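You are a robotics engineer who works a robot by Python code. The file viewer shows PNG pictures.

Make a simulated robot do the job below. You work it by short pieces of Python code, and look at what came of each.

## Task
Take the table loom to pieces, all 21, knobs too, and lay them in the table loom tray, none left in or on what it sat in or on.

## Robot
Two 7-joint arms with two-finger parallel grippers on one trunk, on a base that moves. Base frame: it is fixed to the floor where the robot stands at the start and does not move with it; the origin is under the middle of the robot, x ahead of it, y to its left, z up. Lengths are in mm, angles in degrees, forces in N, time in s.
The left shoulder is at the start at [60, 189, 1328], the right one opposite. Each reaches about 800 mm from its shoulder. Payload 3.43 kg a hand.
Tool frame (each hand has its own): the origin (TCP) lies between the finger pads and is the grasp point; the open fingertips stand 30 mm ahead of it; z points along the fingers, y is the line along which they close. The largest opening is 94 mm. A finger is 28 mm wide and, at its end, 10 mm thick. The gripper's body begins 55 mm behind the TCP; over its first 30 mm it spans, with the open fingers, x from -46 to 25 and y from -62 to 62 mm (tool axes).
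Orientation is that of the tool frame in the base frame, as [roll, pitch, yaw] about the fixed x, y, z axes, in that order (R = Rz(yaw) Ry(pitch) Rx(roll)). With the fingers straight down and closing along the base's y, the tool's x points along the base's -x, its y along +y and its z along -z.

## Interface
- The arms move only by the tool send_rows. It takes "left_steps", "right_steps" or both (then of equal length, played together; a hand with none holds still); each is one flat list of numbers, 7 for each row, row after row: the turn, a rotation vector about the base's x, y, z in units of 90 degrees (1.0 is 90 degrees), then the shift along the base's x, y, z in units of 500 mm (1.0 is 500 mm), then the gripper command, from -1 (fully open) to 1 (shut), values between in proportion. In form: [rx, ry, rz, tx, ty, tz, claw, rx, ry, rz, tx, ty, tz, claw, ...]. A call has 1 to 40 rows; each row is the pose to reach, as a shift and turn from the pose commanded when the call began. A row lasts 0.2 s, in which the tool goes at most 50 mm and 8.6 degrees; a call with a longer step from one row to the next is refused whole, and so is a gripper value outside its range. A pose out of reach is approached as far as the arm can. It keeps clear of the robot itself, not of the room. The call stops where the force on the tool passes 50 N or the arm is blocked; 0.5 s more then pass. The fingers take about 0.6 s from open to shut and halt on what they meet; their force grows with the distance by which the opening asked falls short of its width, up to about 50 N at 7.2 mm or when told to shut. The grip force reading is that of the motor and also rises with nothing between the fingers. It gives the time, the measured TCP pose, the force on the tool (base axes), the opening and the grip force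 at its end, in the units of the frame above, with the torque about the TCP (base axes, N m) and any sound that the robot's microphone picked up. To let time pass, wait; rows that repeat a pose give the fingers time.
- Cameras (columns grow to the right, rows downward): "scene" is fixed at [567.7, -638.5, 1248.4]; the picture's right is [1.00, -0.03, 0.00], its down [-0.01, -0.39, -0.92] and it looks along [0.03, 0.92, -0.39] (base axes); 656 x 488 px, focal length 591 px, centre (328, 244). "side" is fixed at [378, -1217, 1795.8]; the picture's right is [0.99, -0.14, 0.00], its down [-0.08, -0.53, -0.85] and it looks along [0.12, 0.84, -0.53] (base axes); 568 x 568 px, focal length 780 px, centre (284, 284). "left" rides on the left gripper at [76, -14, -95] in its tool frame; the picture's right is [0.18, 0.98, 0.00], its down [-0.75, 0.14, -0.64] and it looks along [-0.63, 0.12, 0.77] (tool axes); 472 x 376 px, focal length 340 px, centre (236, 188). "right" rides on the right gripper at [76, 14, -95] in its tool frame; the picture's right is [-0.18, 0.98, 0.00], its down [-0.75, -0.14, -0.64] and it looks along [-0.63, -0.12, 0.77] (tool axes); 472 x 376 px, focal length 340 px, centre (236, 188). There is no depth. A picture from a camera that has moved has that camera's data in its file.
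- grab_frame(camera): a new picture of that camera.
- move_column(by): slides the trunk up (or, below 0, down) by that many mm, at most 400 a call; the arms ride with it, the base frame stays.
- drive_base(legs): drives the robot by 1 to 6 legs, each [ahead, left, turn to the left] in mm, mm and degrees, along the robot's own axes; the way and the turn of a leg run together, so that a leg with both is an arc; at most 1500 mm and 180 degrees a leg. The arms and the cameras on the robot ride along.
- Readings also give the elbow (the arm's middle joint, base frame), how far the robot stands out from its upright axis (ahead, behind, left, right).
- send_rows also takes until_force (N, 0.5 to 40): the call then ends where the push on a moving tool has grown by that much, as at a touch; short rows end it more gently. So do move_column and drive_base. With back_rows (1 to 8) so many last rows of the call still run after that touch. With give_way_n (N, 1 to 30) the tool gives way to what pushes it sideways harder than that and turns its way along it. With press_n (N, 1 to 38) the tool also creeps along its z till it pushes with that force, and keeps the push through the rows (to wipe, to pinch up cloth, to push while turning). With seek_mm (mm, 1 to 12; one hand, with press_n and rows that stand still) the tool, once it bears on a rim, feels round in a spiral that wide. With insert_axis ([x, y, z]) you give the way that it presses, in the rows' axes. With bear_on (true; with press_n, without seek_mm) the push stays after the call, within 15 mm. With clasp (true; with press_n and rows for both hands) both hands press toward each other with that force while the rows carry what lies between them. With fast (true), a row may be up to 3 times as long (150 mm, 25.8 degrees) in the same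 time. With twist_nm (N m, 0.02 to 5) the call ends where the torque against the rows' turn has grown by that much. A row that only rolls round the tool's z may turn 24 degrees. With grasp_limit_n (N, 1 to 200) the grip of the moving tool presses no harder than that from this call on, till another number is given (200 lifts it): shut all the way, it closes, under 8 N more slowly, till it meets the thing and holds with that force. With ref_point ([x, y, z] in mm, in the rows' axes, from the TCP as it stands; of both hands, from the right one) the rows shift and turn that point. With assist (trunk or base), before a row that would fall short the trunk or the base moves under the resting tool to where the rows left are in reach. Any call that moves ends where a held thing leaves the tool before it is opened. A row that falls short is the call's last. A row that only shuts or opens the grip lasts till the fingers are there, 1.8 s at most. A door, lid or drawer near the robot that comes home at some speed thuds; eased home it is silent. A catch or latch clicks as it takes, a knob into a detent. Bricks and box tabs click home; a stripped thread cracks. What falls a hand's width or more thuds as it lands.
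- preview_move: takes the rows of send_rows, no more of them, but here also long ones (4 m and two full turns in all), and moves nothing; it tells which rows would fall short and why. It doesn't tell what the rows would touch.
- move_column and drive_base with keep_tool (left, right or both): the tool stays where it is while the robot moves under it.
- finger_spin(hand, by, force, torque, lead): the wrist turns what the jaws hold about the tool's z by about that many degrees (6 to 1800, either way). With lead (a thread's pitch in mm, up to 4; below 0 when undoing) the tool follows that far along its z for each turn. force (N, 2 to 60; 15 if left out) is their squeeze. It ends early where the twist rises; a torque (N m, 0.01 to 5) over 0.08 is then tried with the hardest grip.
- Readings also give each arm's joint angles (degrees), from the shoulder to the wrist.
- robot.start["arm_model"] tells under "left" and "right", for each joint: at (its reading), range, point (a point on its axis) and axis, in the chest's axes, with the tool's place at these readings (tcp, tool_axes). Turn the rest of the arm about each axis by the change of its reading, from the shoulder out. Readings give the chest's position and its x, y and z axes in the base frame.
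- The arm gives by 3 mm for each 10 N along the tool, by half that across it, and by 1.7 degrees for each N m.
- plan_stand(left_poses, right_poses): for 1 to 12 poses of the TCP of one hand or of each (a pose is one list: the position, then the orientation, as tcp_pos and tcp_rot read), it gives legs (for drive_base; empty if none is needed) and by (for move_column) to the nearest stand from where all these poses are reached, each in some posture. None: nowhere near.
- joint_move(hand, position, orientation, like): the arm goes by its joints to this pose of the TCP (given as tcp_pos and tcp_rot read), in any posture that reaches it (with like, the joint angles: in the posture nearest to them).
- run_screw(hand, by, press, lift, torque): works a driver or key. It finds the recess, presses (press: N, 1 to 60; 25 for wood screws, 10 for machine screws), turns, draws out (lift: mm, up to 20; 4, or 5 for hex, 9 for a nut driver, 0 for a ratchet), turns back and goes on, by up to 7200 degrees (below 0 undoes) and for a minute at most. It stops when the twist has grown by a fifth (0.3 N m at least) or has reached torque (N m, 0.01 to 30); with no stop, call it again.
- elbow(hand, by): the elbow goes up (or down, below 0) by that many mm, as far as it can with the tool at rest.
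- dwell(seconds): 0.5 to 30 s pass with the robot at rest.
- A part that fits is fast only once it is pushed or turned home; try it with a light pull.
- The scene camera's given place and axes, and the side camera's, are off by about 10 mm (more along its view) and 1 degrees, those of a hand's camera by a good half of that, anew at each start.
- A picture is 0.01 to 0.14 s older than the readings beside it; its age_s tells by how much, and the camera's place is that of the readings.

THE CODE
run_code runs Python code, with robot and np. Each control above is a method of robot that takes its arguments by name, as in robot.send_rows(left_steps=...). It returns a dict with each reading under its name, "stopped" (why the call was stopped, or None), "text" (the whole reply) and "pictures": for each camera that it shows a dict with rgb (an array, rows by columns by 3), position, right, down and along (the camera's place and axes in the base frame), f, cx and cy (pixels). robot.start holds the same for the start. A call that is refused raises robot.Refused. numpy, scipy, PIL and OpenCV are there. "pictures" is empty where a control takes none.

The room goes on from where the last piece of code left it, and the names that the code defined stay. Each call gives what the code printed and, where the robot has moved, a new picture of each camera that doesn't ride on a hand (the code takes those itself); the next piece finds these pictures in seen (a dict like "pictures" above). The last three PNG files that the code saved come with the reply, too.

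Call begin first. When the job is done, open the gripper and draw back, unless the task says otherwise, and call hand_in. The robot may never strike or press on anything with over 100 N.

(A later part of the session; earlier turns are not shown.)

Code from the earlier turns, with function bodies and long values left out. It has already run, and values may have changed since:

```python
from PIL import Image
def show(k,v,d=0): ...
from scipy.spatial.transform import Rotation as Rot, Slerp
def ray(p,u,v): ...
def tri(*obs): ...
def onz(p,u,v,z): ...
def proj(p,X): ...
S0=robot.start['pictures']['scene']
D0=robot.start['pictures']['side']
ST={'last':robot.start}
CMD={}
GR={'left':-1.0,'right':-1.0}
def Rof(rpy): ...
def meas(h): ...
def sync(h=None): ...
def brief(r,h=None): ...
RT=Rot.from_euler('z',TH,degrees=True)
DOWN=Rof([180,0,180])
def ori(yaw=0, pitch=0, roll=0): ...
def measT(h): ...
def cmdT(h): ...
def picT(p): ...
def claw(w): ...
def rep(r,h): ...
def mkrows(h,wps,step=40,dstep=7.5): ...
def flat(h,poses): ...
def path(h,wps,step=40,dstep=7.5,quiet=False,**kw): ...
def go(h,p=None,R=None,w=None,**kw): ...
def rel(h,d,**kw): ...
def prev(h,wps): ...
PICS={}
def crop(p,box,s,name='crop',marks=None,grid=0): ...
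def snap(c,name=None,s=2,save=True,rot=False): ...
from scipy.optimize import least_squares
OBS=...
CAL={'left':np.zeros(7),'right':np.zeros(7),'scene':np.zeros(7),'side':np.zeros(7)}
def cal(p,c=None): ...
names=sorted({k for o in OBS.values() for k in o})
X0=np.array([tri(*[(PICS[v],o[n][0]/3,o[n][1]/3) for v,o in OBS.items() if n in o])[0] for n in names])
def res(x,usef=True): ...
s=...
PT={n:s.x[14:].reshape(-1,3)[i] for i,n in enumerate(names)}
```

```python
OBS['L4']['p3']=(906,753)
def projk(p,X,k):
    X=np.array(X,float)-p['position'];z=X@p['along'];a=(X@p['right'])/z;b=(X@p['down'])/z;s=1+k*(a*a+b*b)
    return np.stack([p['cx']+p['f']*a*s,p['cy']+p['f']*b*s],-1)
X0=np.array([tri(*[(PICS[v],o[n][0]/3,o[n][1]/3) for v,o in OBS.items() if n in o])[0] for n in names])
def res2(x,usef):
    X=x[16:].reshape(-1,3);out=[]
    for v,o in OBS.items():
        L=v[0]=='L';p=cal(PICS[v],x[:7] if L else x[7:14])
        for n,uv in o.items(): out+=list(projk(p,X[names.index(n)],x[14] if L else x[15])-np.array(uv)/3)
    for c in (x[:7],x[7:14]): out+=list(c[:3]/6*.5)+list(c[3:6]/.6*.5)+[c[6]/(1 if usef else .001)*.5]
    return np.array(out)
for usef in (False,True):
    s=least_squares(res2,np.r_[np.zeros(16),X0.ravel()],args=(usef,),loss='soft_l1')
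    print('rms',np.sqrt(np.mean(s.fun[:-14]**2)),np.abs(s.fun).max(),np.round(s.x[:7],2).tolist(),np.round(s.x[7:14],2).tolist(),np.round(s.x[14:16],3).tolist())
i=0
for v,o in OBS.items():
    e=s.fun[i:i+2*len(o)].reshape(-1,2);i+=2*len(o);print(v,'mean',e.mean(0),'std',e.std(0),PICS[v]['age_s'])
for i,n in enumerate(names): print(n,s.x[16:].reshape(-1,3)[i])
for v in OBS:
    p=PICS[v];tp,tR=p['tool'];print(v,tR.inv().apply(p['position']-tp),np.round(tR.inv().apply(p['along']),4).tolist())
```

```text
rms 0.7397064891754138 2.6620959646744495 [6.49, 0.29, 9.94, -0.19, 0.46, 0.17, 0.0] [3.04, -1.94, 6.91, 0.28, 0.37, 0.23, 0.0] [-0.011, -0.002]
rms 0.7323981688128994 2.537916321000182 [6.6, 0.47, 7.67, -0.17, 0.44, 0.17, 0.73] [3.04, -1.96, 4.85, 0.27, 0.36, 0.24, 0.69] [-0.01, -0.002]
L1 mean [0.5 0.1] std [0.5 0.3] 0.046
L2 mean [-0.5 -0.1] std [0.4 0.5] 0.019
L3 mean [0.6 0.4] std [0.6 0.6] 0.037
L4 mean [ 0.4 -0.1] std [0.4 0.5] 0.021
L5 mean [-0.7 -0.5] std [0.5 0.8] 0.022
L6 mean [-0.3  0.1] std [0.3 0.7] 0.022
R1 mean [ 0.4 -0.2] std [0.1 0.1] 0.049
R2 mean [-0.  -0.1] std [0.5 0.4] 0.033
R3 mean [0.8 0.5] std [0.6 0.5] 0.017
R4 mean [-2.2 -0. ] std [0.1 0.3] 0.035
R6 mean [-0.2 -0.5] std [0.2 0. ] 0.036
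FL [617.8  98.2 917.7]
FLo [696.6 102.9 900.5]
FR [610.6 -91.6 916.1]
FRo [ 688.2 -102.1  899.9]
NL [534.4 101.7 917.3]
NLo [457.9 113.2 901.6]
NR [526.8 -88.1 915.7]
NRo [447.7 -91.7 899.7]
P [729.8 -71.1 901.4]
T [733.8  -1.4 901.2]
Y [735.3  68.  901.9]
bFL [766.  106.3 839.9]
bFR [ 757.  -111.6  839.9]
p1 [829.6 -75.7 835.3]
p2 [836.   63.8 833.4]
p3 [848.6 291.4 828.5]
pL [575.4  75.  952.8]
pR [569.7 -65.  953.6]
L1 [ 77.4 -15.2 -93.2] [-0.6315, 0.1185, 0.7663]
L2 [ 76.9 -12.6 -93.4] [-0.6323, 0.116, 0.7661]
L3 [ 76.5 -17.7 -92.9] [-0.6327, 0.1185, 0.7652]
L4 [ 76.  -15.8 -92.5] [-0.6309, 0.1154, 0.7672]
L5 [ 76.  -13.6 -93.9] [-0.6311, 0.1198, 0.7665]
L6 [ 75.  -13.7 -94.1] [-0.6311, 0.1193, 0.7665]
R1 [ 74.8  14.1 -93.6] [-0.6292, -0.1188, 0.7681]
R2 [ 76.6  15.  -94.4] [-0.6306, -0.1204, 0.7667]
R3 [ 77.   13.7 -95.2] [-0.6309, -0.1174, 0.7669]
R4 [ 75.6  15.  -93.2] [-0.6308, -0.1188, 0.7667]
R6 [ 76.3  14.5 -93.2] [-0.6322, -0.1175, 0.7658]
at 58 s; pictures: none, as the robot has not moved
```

```python
PT={n:s.x[16:].reshape(-1,3)[i] for i,n in enumerate(names)}
CAL['left']=s.x[:7].copy();CAL['right']=s.x[7:14].copy()
RT_old=RT
c0=np.mean([PT[k] for k in('NR','NL','FR','FL')],0);d=PT['FL']+PT['NL']-PT['FR']-PT['NR'];dy=np.degrees(np.arctan2(-d[0],d[1]))
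d2=PT['FLo']+PT['FRo']-PT['NLo']-PT['NRo'];print(dy,np.degrees(np.arctan2(d2[1],d2[0])))
TH=21.5+(dy+np.degrees(np.arctan2(d2[1],d2[0])))/2
O=RT_old.apply([c0[0],c0[1],0]);RT=Rot.from_euler('z',TH,degrees=True);print(TH,O)
def W(p): return RT.apply(np.array(p,float))+O
def Tt(p): return RT.inv().apply(np.array(p,float)-O)
for k,p in PICS.items():
    p['position']=Tt(RT_old.apply(p['position']))
    for a in('right','down','along'): p[a]=(RT.inv()*RT_old).apply(p[a])
    p.setdefault('cam','left')
PT={n:Tt(RT_old.apply(v)) for n,v in PT.items()}
for n,v in PT.items(): print(n,v)
def measT(h):
    p,R=meas(h);return Tt(p),RT.inv()*R
def cmdT(h):
    p,R=CMD[h];return Tt(p),RT.inv()*R
def picT(p,cam=None):
    q=dict(p);q['position']=Tt(p['position']);q['cam']=cam
    for k in ('right','down','along'): q[k]=RT.inv().apply(np.array(p[k],float))
    return q
def mkrows(h,wps,step=40,dstep=7.5):
    pp,Rp=CMD[h];g=GR[h];poses=[]
    for wp in wps:
        p,R,w=(list(wp)+[None,None])[:3]
        p=pp if p is None else W(p);R=Rp if R is None else RT*R
        if w is not None: g=claw(w)
        dr=(R*Rp.inv()).as_rotvec()
        n=max(1,int(np.ceil(np.linalg.norm(p-pp)/step-1e-9)),int(np.ceil(np.degrees(np.linalg.norm(dr))/dstep-1e-9)))
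        for i in range(1,n+1): poses.append((pp+(p-pp)*i/n,Rot.from_rotvec(dr*i/n)*Rp,g))
        pp,Rp=p,R
    return poses
def wait(t=0.7,h=None):
    r=robot.dwell(seconds=t);ST['last']=r
    if h: rep(r,h)
    return r
def snap(c,name=None,s=2,save=True,settle=0.7):
    if settle: wait(settle)
    r=robot.grab_frame(camera=c);p=cal(picT(r['pictures'][c],c));name=name or c;PICS[name]=p
    if c in('left','right'): p['tool']=measT(c)
    if save:
        im=Image.fromarray(p['rgb']);im=im.resize((im.width*s,im.height*s),Image.LANCZOS);im.save(name+'.png')
    return p
for k in list(PICS): PICS[k]=cal(PICS[k])
S0T=picT(S0,'scene');D0T=picT(D0,'side')
crop(S0T,(190,170,470,400),5,'a',grid=20);crop(D0T,(170,220,400,410),6,'b',grid=20)
```

```text
-2.2427697757190503 -2.4822794199152622
19.137475402182844 [530.7 214.5   0. ]
FL [ 41.5  94.9 917.7]
FLo [120.1 102.9 900.5]
FR [ 42.1 -95.  916.1]
FRo [ 120.1 -102.2  899.9]
NL [-41.9  95.  917.3]
NLo [-118.8  103.4  901.6]
NR [-41.8 -94.9 915.7]
NRo [-120.6 -101.8  899.7]
P [160.4 -69.5 901.4]
T [161.5   0.2 901.2]
Y [160.2  69.6 901.9]
bFL [189.2 109.1 839.9]
bFR [ 189.2 -108.9  839.9]
p1 [260.3 -70.1 835.3]
p2 [260.9  69.5 833.4]
p3 [264.1 297.5 828.5]
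pL [  0.1  70.  952.8]
pR [  0.2 -70.1 953.6]
at 58 s; pictures: a.png, b.png
```

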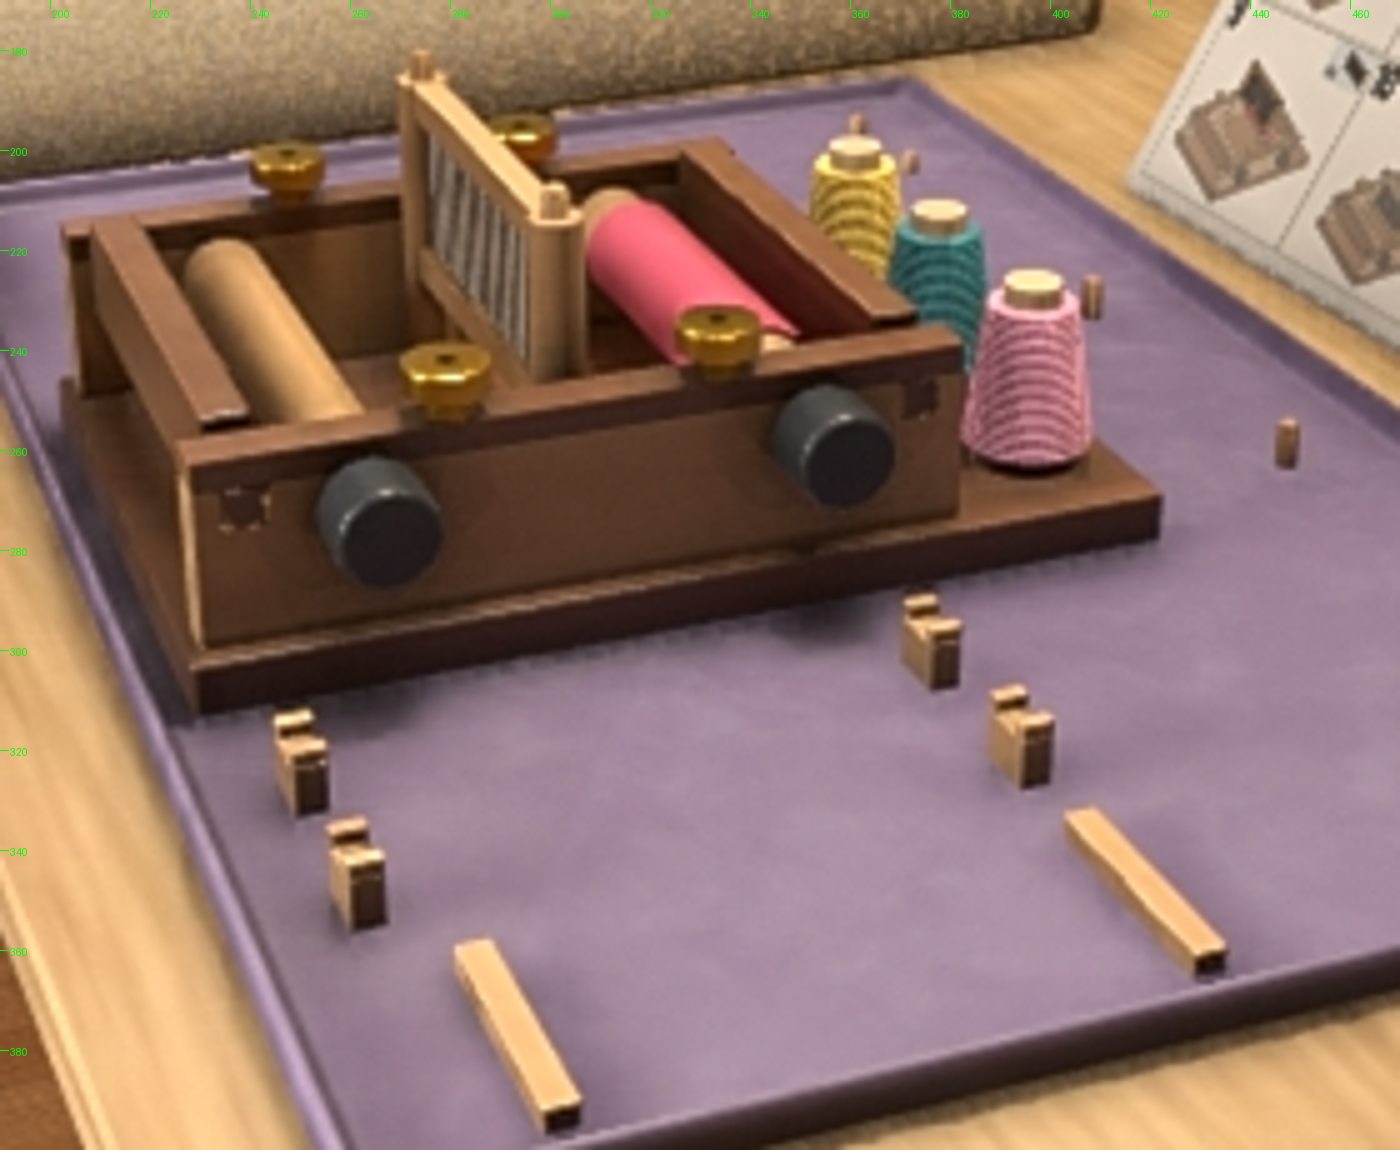

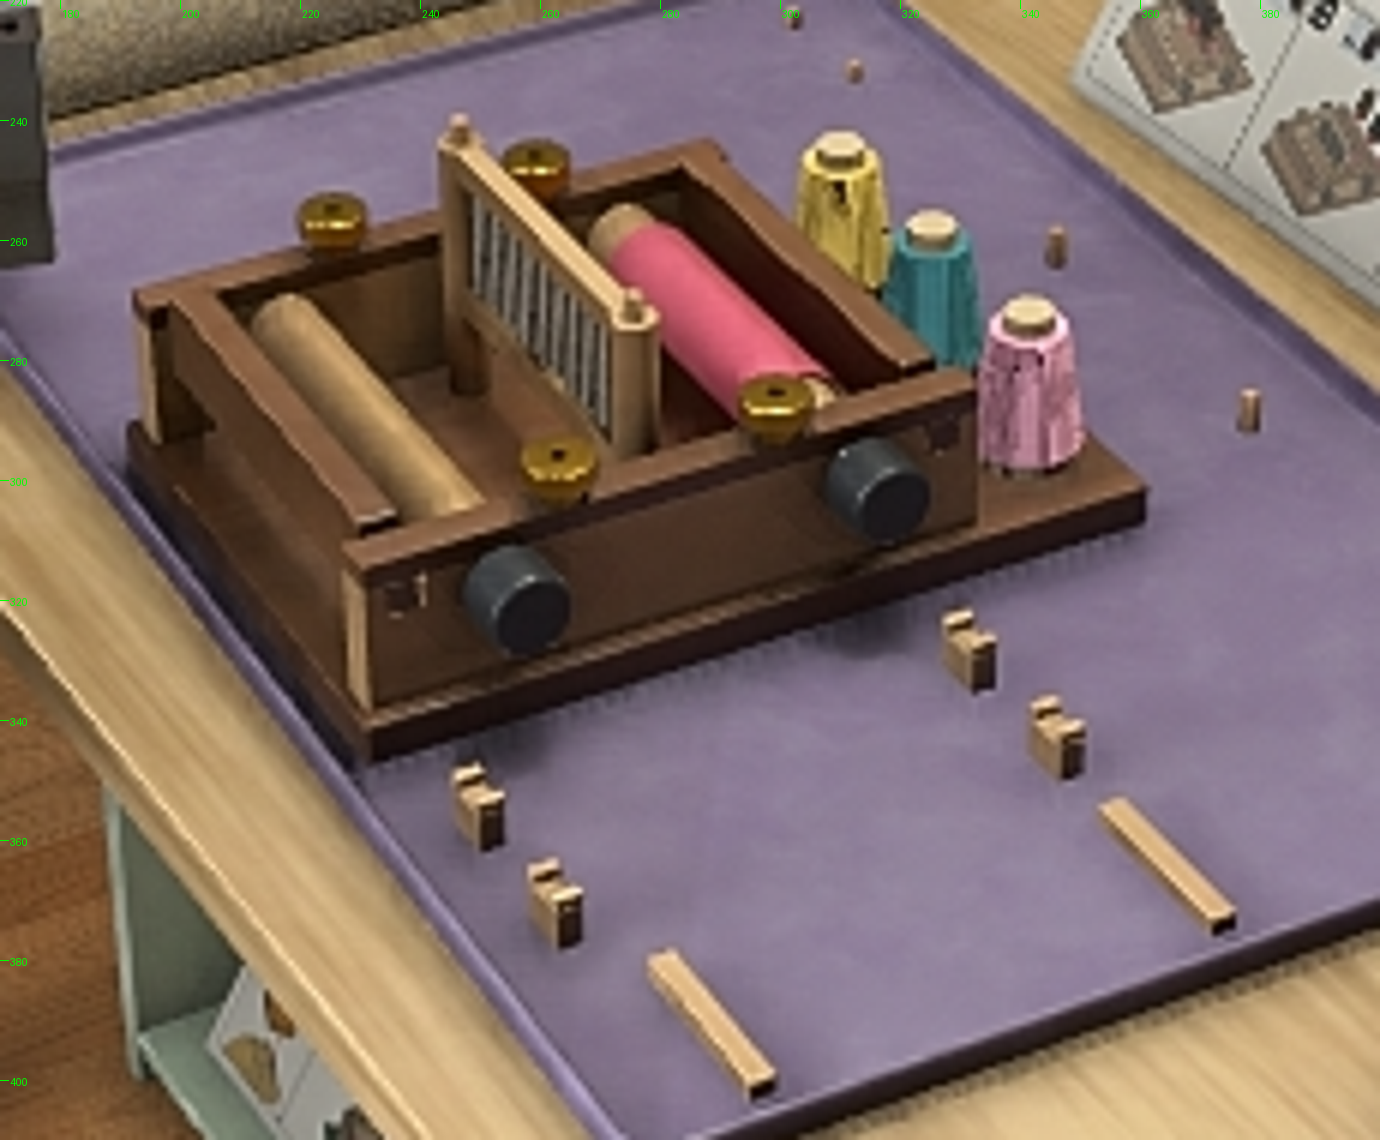

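```python
def sa(x,y): return (190+x/5,170+y/5)
def sb(x,y): return (170+x/6,220+y/6)
def t3(*obs): return tri(*[(PICS[v],x/3,y/3) for v,x,y in obs])
ex={}
ex['batN_r']=t3(('R5',412,574),('R2',10,45))
ex['batN_l']=t3(('R5',398,403),('R2',207,53),('R4',530,753))
ex['batF_r']=t3(('R5',849,596),('R1',583,404),('R2',112,493))
ex['batF_l']=t3(('R5',864,424),('R1',750,410),('R4',893,770),('L1',66,203))
ex['cF1']=t3(('R5',901,143),('R3',479,97),('R1',984,435),('R2',486,524))
ex['cF2']=t3(('R5',879,333),('R1',838,428),('R4',906,721),('L1',146,220))
ex['cN1']=t3(('R5',291,119),('R3',1087,124),('L2',260,44),('R4',461,588))
ex['cN2']=t3(('R5',316,306),('L2',83,35),('R4',474,701),('L6',1235,426))
for k,v in ex.items(): print(k,*v);PT[k]=v[0]
OS=dict(NR=sa(446,360),FR=sa(717,322),NL=sa(288,153),pL=sa(420,55),pR=sa(553,187),P=sa(1034,279),T=sa(940,207),Y=sa(855,144),bFR=sa(1162,495),FRo=sa(960,340),NRo=sa(187,463),p1=sa(1287,422),batN_r=sa(563,1106),batF_r=sa(1210,952),batF_l=sa(1078,812),batN_l=sa(473,943))
OD=dict(NR=sb(559,455),FR=sb(776,392),NL=sb(332,207),FL=sb(536,155),pL=sb(459,121),pR=sb(633,293),P=sb(1029,308),T=sb(932,223),Y=sb(840,144),bFR=sb(1147,487),FRo=sb(977,384),NRo=sb(359,567),p1=sb(1250,395),batN_r=sb(763,1081),batF_r=sb(1224,917),batF_l=sb(1111,802),batN_l=sb(660,955))
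for nm,P_,ob in (('scene',S0T,OS),('side',D0T,OD)):
    f=lambda c:np.r_[np.concatenate([proj(cal(P_,c),PT[n])-uv for n,uv in ob.items()]),c[:3]/15*.5,c[3:6]/1*.5,c[6]/.5*.5]
    s2=least_squares(f,np.zeros(7),loss='soft_l1');CAL[nm]=s2.x;print(nm,s2.x,np.sqrt(np.mean(s2.fun[:-7]**2)))
SC=cal(S0T);SD=cal(D0T)
def onplane(p,u,v,ax,val):
    o,d=ray(p,u,v);return o+d*(val-o[ax])/d[ax]
print('base bottom FR',onplane(SC,*sa(1160,538),1,-109),onplane(SD,*sb(1145,522),1,-109))
print('base NR top/bot',onplane(SC,*sa(198,672),1,-109),onplane(SC,*sa(198,714),1,-109))
print('rail bottom',onplane(SC,*sa(190,490),1,-102))
print('knobN face',tri((SC,*sa(386,537)),(SD,*sb(524,608))),'knobF',tri((SC,*sa(842,457)),(SD,*sb(885,499))))
print('knobN face',t3(('L5',900,100),('R2',512,117),('L2',315,172)),'knobF',t3(('L5',403,68),('R2',530,534),('L1',338,223)))
for nm,P_,uv in (('NR',SC,(263,410)),('FR',SC,(582,331)),('NL',SC,(177,210)),('FL',SC,(372,186)),('NR',SD,(277,412)),('FR',SD,(469,343)),('NL',SD,(153,251)),('FL',SD,(309,213))): print('tray',nm,onz(P_,*uv,835))
print('tray FR',t3(('R1',562,815),('R6',392,512)),'FL',t3(('L4',966,818),('L1',1338,683)))
print('p3',onz(PICS['L4'],799/3,752/3,832),onz(PICS['L4'],906/3,753/3,832))
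```

```text
batN_r [ -82.8 -318.5  830.1] [0.7 0.7]
batN_l [ -81.9 -250.3  829.4] [0.2 1.4 1.6]
batF_r [  86.9 -320.1  826.7] [1.  0.6 0.5]
batF_l [  85.9 -250.9  827.3] [1.1 0.7 1.5 1. ]
cF1 [  86.6 -157.5  839.7] [1.4 0.5 0.9 0.2]
cF2 [  86.6 -215.6  839.2] [1.3 1.2 0.5 0.5]
cN1 [-103.8 -157.7  839.8] [0.7 0.4 1.4 1.7]
cN2 [-103.5 -214.8  840.8] [0.5 1.7 2.4 1.8]
scene [  4.2   0.3 -25.2  -1.2   0.1   0.2  -0.6] 0.6456294360860735
side [ 1.  -0.6  8.4 -0.4 -0.2  0.4 -0. ] 0.488198637828372
base bottom FR [ 190.2 -109.   822.7] [ 189.3 -109.   823.3]
base NR top/bot [-121.9 -109.   837.6] [-122.8 -109.   824. ]
rail bottom [-118.8 -102.   891.8]
knobN face (array([ -66.9, -117.9,  875.3]), array([0.3, 0.3])) knobF (array([  73.1, -119.2,  876.5]), array([0.1, 0.1]))
knobN face (array([ -68.8, -128.8,  889.2]), array([1.3, 1. , 0.7])) knobF (array([  67. , -128.7,  892.6]), array([0.3, 0.5, 0.5]))
tray NR [-135.6 -342.6  835. ]
tray FR [ 299.8 -341.2  835. ]
tray NL [-139.8  312.   835. ]
tray FL [293.7 308.7 835. ]
tray NR [-135.1 -338.8  835. ]
tray FR [ 303.7 -337.2  835. ]
tray NL [-138.3  323.3  835. ]
tray FL [295.6 318.3 835. ]
tray FR (array([ 317.3, -337.1,  818.7]), array([0.1, 0.1])) FL (array([306.8, 335.8, 830.1]), array([0., 0.]))
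p3 [261.9 242.2 832. ] [261.4 296.4 832. ]
at 58 s; pictures: none, as the robot has not moved
```

```python
sync()
go('right',(-20,-240,1090),ori(0,0))
go('left',(-40,260,1110),ori(0,0))
r=robot.drive_base(legs=[[0,0,-2.4],[100,0,0]]);ST['last']=r;wait(1);sync();r=ST['last'];rep(r,'left');rep(r,'right');print(r['robot x, y, heading'],Tt(r['chest position']),r['stands out'])
p=snap('scene','a',save=False);crop(p,(330,40,560,240),4,'a',grid=20,marks=[measT('right')[0],measT('right')[0]+[0,0,-30]])
path('right',[(None,None,0),(None,None,0)])
p=snap('scene','b',save=False);crop(p,(330,40,560,240),4,'b',grid=20,marks=[measT('right')[0],measT('right')[0]+[0,0,-30]])
p=snap('right',save=False);tp,tR=measT('right');crop(p,(0,0,472,376),2,'c',marks=[tp+tR.apply([x,0,z]) for x in(-14,0,14) for z in (0,30)])
```

```text
R [ -21.5 -240.  1089.7] rpy [ 0.2 -0.3  0.3] F [-0.6  0.5  0.2] T [-0.02, -0.02, -0.02] w 94.2 gf 0.0 t 59.4  right joints allow a turn about the tool's z of: [170.0, -160.0]
L [ -40.5  257.3 1111.9] rpy [-0.2  0.4 -0. ] F [-0.2  0.9 -0.2] T [0.01, -0.01, 0.02] w 94.0 gf 0.1 t 61.3  left joints allow a turn about the tool's z of: [150.0, -180.0]
L [  71.5  241.4 1111.5] rpy [-0.3  0.4 -2.5] F [-0.3  0.2 -0.3] T [-0.01, -0.02, 0.0] w 94.0 gf 0.1 t 64.5  
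R [  67.4 -257.8 1090.2] rpy [ 0.1 -0.4 -2.7] F [-0.3  0.6  0.5] T [-0.01, -0.04, -0.01] w 94.2 gf 0.1 t 64.5  
[232.6, 89.8, 19.0] [-318.9  -22.  1315.1] [443.0, 260.0, 327.0, 298.0]
R [  67.2 -257.6 1090.1] rpy [ 0.1 -0.2 -2.7] F [-0.1 -0.5  0.3] T [-0.03, 0.01, 0.01] w 0.2 gf 38.5 t 66.3  right joints allow a turn about the tool's z of: [170.0, -160.0]
at 68 s; pictures: scene, side, a.png, b.png, c.png
```

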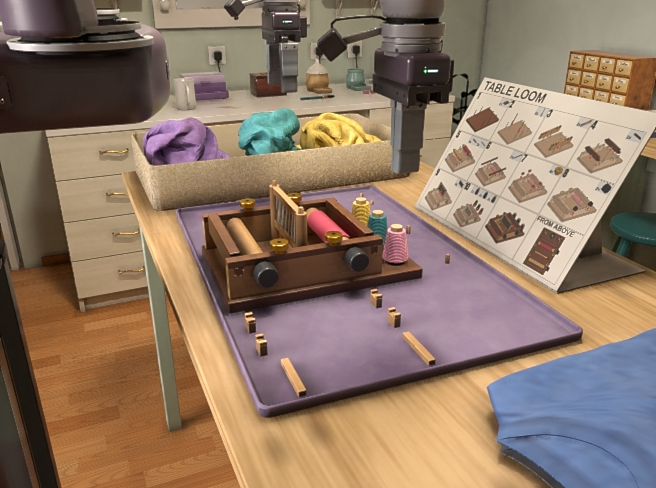

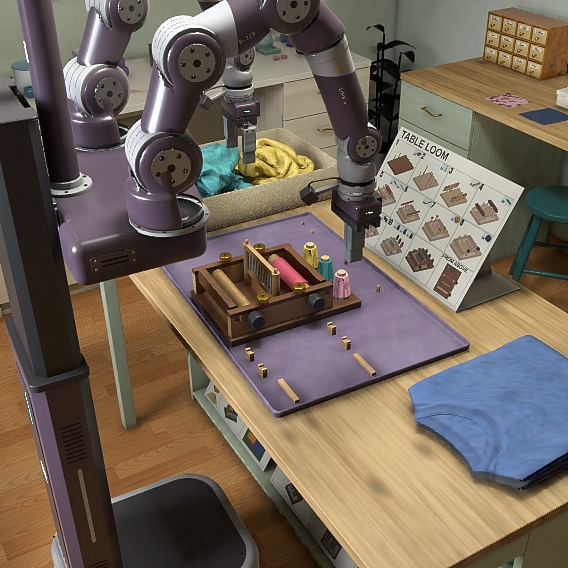

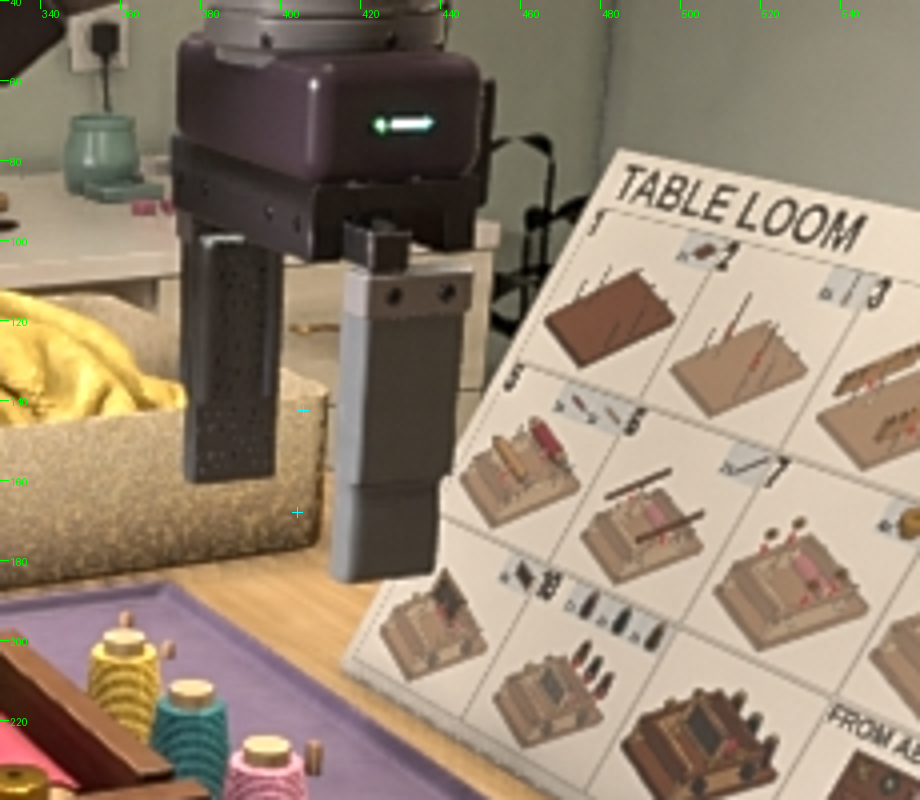

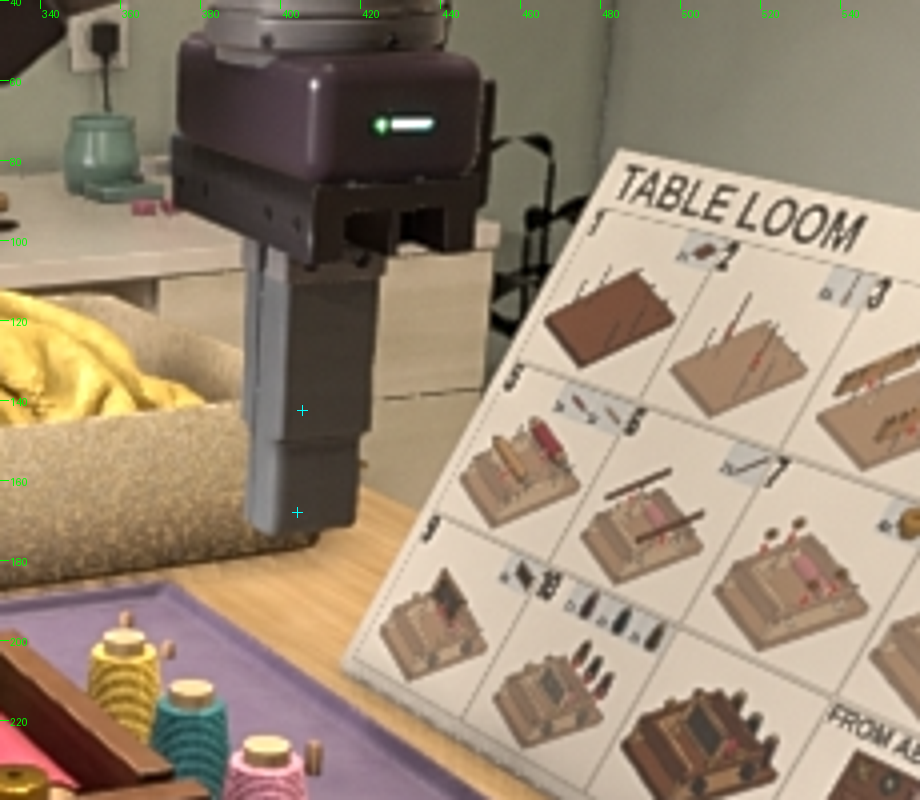

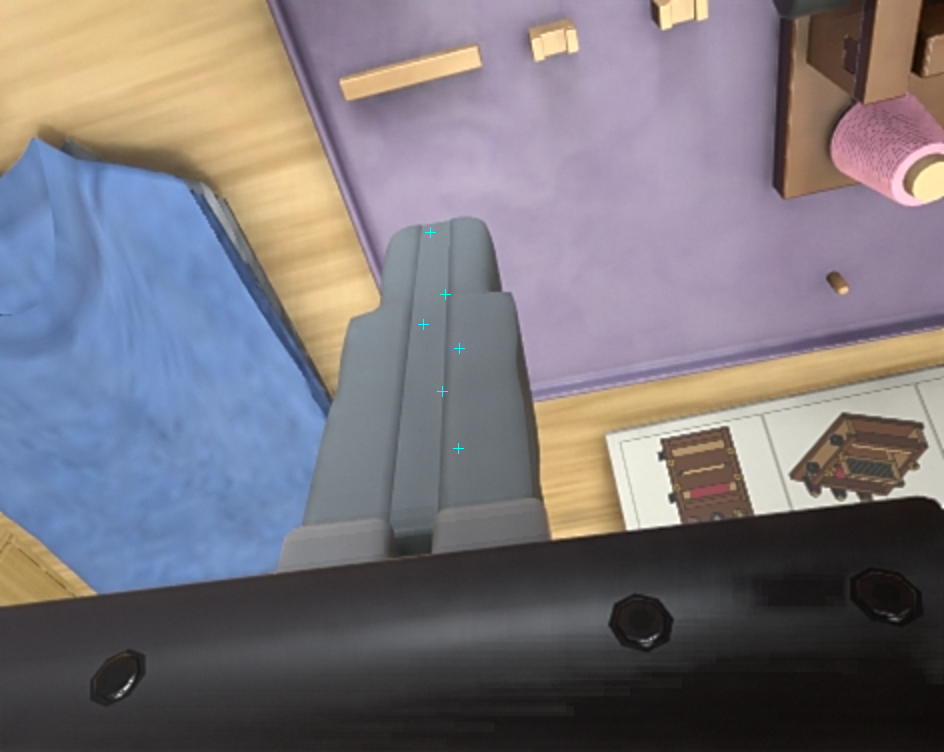

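```python
def rep(r,h):
    p,R=measT(h);F=RT.inv().apply(r[h+'_contact_force']);T=RT.inv().apply(r[h+'_torque'])
    e=(R*DOWN.inv()).as_euler('xyz',degrees=True)
    ex=[l for l in r['text'].split('\n') if not l.startswith(('left_','right_','time_s','trunk travel','robot x','stands out','chest ')) and 'joints allow a turn' not in l]
    print(h[0].upper(),p,'rpy',e,'F',F,'T',[round(float(t),2) for t in T],'w',r[h+'_gripper_width'],'gf',r[h+'_grasp_force'],'t',r['time_s'],('STOP:'+str(r['stopped'])) if r['stopped'] else '',' '.join(ex))
def bad(r): return bool(r['stopped']) or 'out of reach' in r['text']
def fine(h,p,R,w=None,tol=0.6,n=2):
    p=np.array(p,float)
    for i in range(n+1):
        wait(0.5);sync(h);q,Rq=measT(h)
        if (np.linalg.norm(q-p)<tol and (Rq*R.inv()).magnitude()<np.radians(0.3)) or i==n: break
        r=go(h,p,R,w,quiet=True)
        if bad(r): rep(r,h);raise RuntimeError('fine failed')
    rep(ST['last'],h)
def move(h,wps,w=None,**kw):
    sync(h);r=path(h,wps,quiet=True,**kw)
    if bad(r): rep(r,h);raise RuntimeError('move failed')
    return r
move('right',[((190,-250,1000),ori(0)),((190,-250,875),ori(0))])
fine('right',(190,-250,875),ori(0))
r=go('right',(190,-250,845),step=2,until_force=2.5)
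wait(0.5,'right')
sync('right');rel('right',(0,0,100))
```

```text
R [ 189.  -250.1  875.5] rpy [ 0.1  0.  -0.4] F [ 0.8 -0.6  0. ] T [-0.0, -0.03, 0.03] w 0.2 gf 38.6 t 72.3  
R [ 188.3 -250.   854.6] rpy [ 0.1  0.  -0.4] F [-0.2  0.2  0.5] T [-0.03, 0.01, -0.04] w 0.2 gf 38.4 t 75.4 STOP:stopped in row 13 (right hand): the force on the tool changed by as much as was asked; the commanded pose now lies on the row's line, as far along as the tool got stopped in row 13 (right hand): the force on the tool changed by as much as was asked; the commanded pose now lies on the row's line, as far along as the tool got
R [ 188.4 -249.5  854.6] rpy [ 0.1  0.  -0.4] F [-0.4 -0.2 -0.4] T [0.0, -0.02, -0.01] w 0.2 gf 38.6 t 75.9  
R [ 188.9 -252.1  955. ] rpy [ 0.2  0.2 -0.3] F [ 0.6  0.8 -0.5] T [-0.02, 0.02, -0.01] w 0.2 gf 38.9 t 77.0
at 77 s; pictures: scene, side
```

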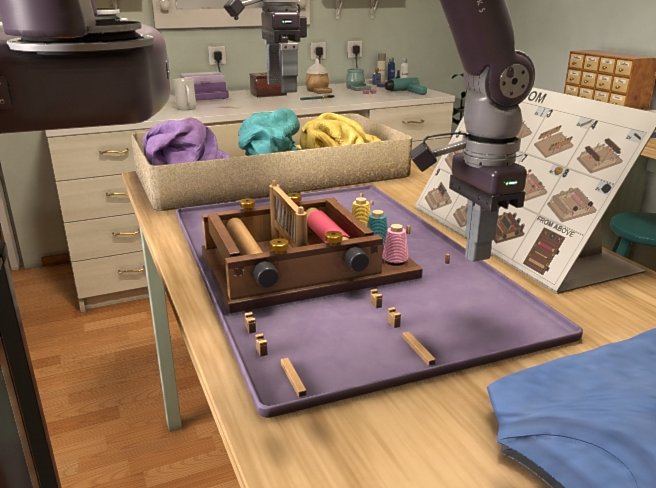

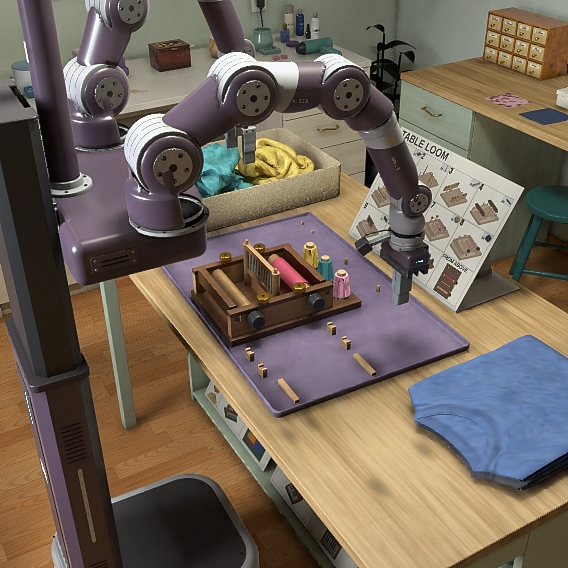

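```python
def rep(r,h):
    p,R=measT(h);F=RT.inv().apply(r[h+'_contact_force']);T=RT.inv().apply(r[h+'_torque'])
    e=(R*DOWN.inv()).as_euler('xyz',degrees=True)
    ex=[l for l in r['text'].split('\n') if not l.startswith(('left_','right_','time_s','trunk travel','robot x','stands out','chest ')) and 'joints allow a turn' not in l and l!=r['stopped']]
    print(h[0].upper(),p,'rpy',e,'F',F,'T',[round(float(t),2) for t in T],'w',r[h+'_gripper_width'],'gf',r[h+'_grasp_force'],'t',r['time_s'],('STOP:'+str(r['stopped']).split('; the commanded')[0]) if r['stopped'] else '',' '.join(ex))
def fine(h,p,R,w=None,tol=0.8,n=2):
    p=np.array(p,float)
    for i in range(n+1):
        wait(0.5);sync(h);q,Rq=measT(h)
        if (np.linalg.norm(q-p)<tol and (Rq*R.inv()).magnitude()<np.radians(0.4)) or i==n: break
        r=go(h,p,R,w,quiet=True)
        if bad(r): rep(r,h);raise RuntimeError('fine failed')
    rep(ST['last'],h)
def view(h,name=None,marks=None,s=2,box=(0,0,472,290)):
    p=snap(h,name or h,save=False,settle=0.5);crop(p,box,s,name or h,marks=marks);return p
def fixed(c,center,half=70,s=5,name=None,marks=None):
    p=snap(c,name or c,save=False,settle=0);u,v=proj(p,center);u=int(u);v=int(v)
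    crop(p,(u-half,v-int(half*.8),u+half,v+int(half*.8)),s,name or c,marks=marks);return p
move('right',[((150,-260,1050),ori(0),60),((-20,-330,1080),ori(0),60)])
move('left',[((161,70,1040),ori(0),52),((161,70,960),ori(0),52)])
fine('left',(161,70,960),ori(0))
view('left',marks=[PT['Y'],PT['T'],PT['p2']],s=3)
```

```text
L [160.7  70.2 960.5] rpy [-0.1 -0.1 -0.1] F [0.4 0.5 1.2] T [-0.0, -0.01, 0.03] w 51.6 gf 0.0 t 83.3
at 84 s; pictures: scene, side, left.png
```

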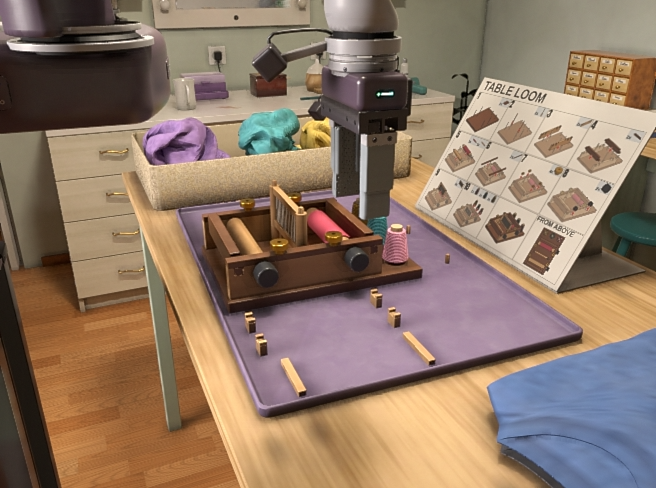

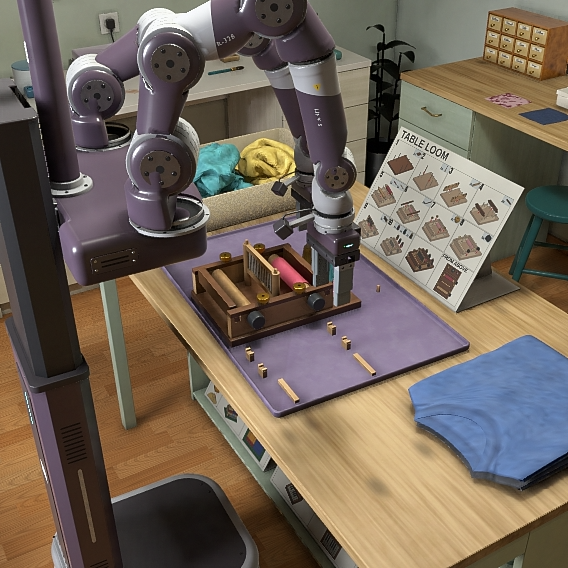

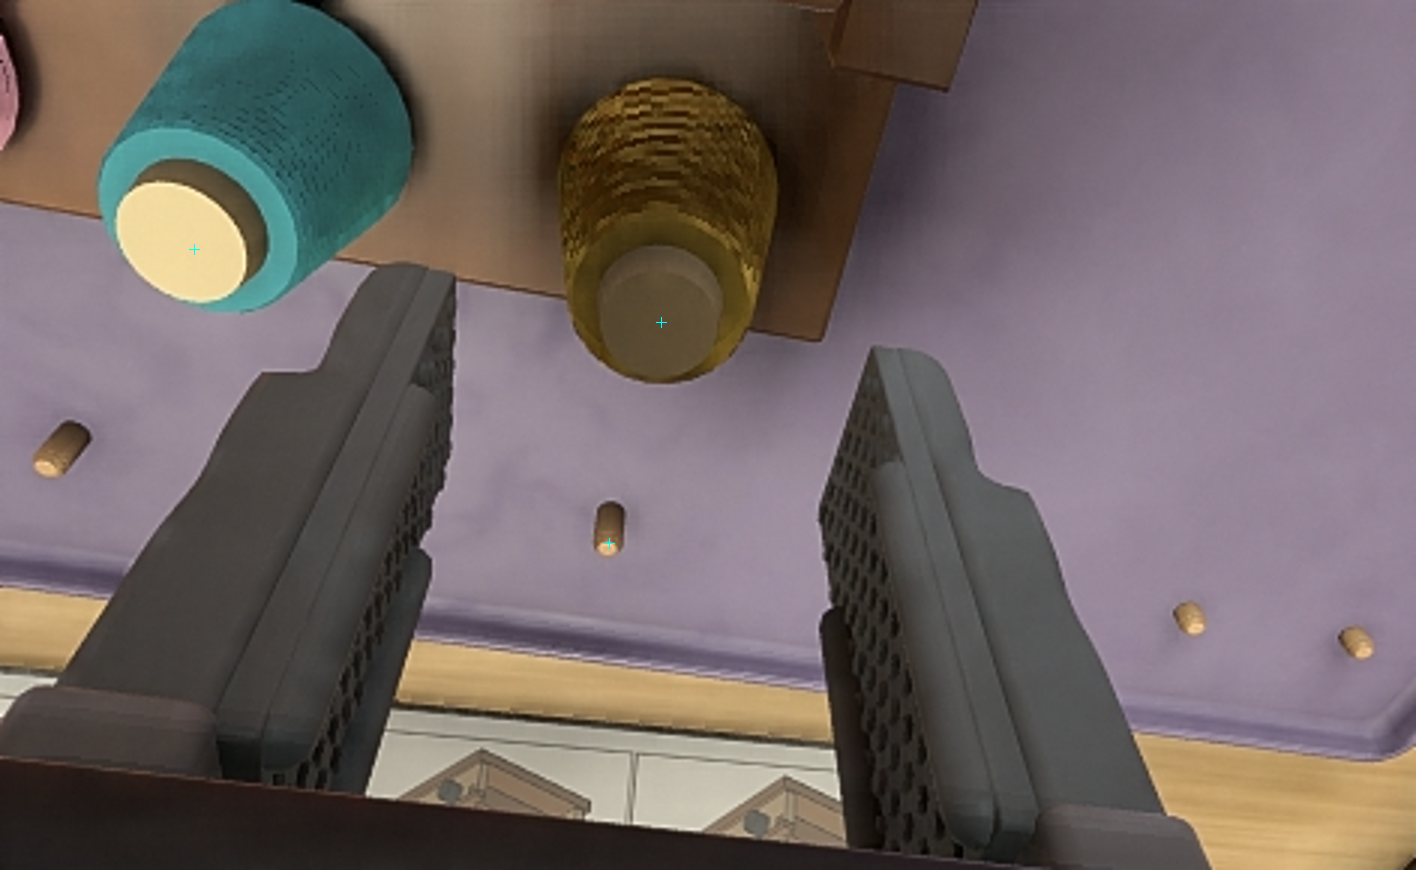

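```python
def grip(h,f=15,w=0):
    r=path(h,[(None,None,w)],grasp_limit_n=f,quiet=True);wait(0.5,h);return ST['last'][h+'_gripper_width']
def guarded(h,p,f=5,step=5,R=None,**kw):
    sync(h);r=go(h,p,R,step=step,until_force=f,**kw);return r
move('right',[((120,-330,1150),ori(0),60)])
r=guarded('left',(160.7,70,901),4)
assert not bad(r)
grip('left',15)
r=guarded('left',(160.7,70,961),8)
view('left');fixed('scene',(161,70,900))
```

```text
L [160.2  68.7 901.3] rpy [-0.1  0.   0.1] F [0.6 0.8 0.3] T [0.02, 0.02, -0.03] w 51.6 gf 0.1 t 88.2  
L [160.3  68.5 901.8] rpy [-0.1 -0.1  0.1] F [ 0.2  0.2 -0.5] T [-0.01, 0.01, -0.01] w 38.1 gf 13.4 t 90.0  
L [160.6  70.8 959.7] rpy [-0.1 -0.1  0.1] F [ 0.9 -0.   0. ] T [0.02, -0.02, -0.02] w 38.1 gf 13.3 t 92.8
at 93 s; pictures: scene, side, left.png, scene.png
```

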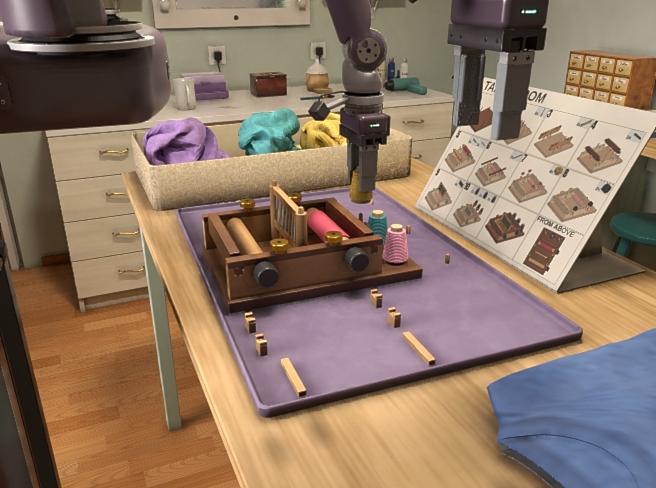

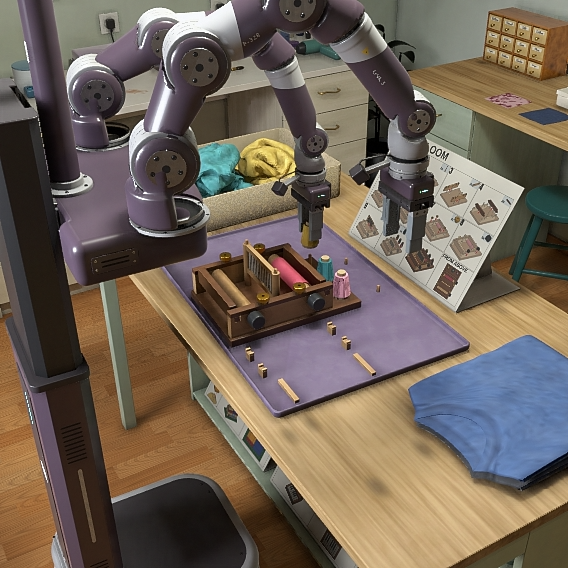

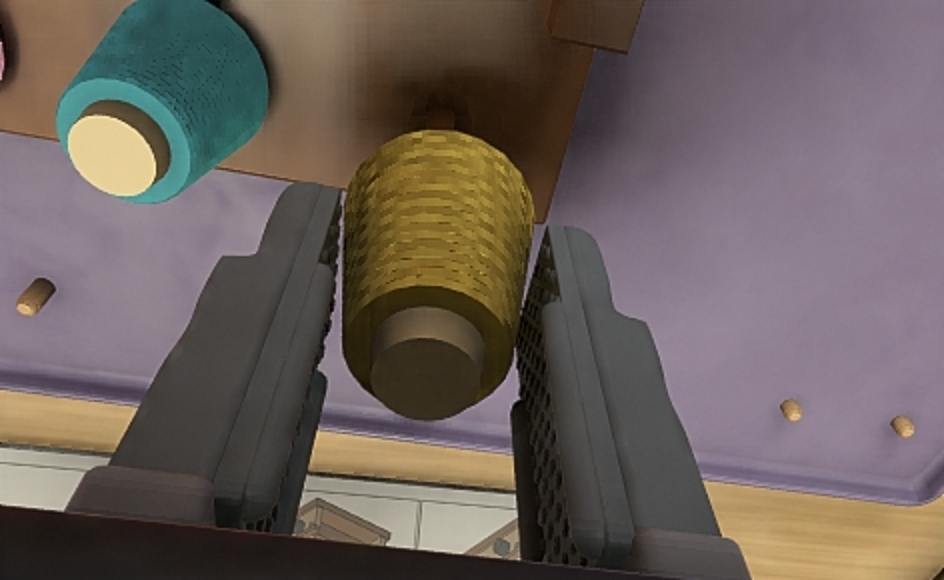

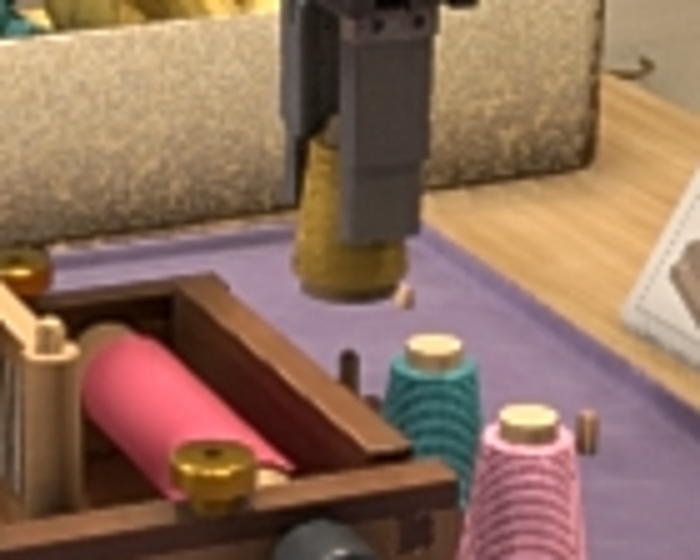

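```python
def setdown(h,xy,ztouch,R=None,f=3,wopen=None,up=70,over=5):
    # ztouch: expected TCP height at the touch
    move(h,[((xy[0],xy[1],ztouch+14),R)],step=25)
    fine(h,(xy[0],xy[1],ztouch+10),R if R is not None else measT(h)[1],tol=1.2,n=1)
    r=guarded(h,(xy[0],xy[1],ztouch-over),f,step=2)
    return r
def release(h,w,up=70,d=None):
    sync(h);path(h,[(None,None,w)],quiet=True);wait(0.5,h);sync(h)
    p=measT(h)[0];d=np.array(d if d is not None else (0,0,up),float)
    r=go(h,p+d*min(1,35/np.linalg.norm(d)),step=5,until_force=5,quiet=True)
    if bad(r): rep(r,h);raise RuntimeError('touch on leaving')
    go(h,p+d,step=20)
move('left',[((170,140,965),ori(0)),((222,272,960),ori(0))],step=30)
r=setdown('left',(222,272),888,ori(0))
```

```text
L [221.4 272.3 897.9] rpy [ 0.2  0.4 -0. ] F [-0.3  0.4  0.9] T [0.04, -0.04, -0.02] w 38.1 gf 13.1 t 99.4  
L [221.4 271.  880.8] rpy [ 0.2  0.5 -0. ] F [-0.  -0.6 -0.6] T [-0.03, 0.0, 0.0] w 38.1 gf 13.3 t 101.5
at 102 s; pictures: scene, side
```

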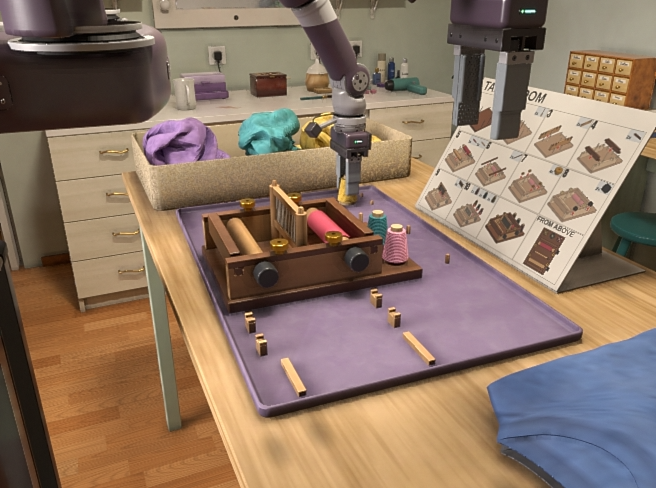

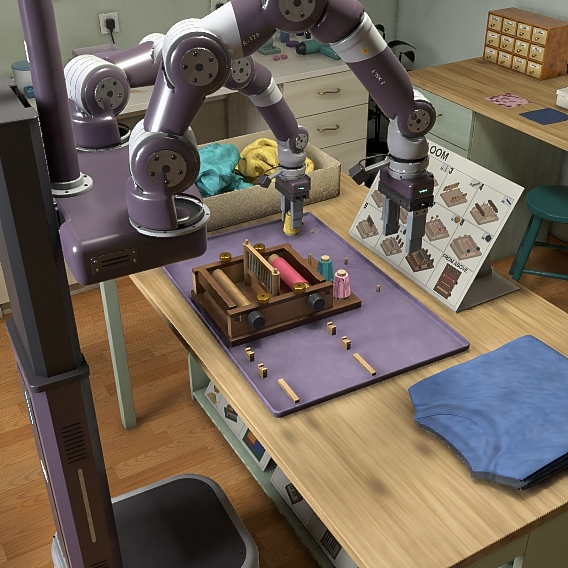

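```python
view('left');fixed('scene',(222,272,850),half=40,s=9,marks=[(222,272,824)]);fixed('side',(222,272,850),half=40,s=9,marks=[(222,272,824)])
wait(1,'left')
```

```text
L [221.4 271.  881. ] rpy [ 0.2  0.4 -0. ] F [0.3 0.9 0.7] T [0.04, 0.01, -0.01] w 38.1 gf 13.1 t 103.0
at 103 s; pictures: scene, side, left.png, scene.png, side.png
```

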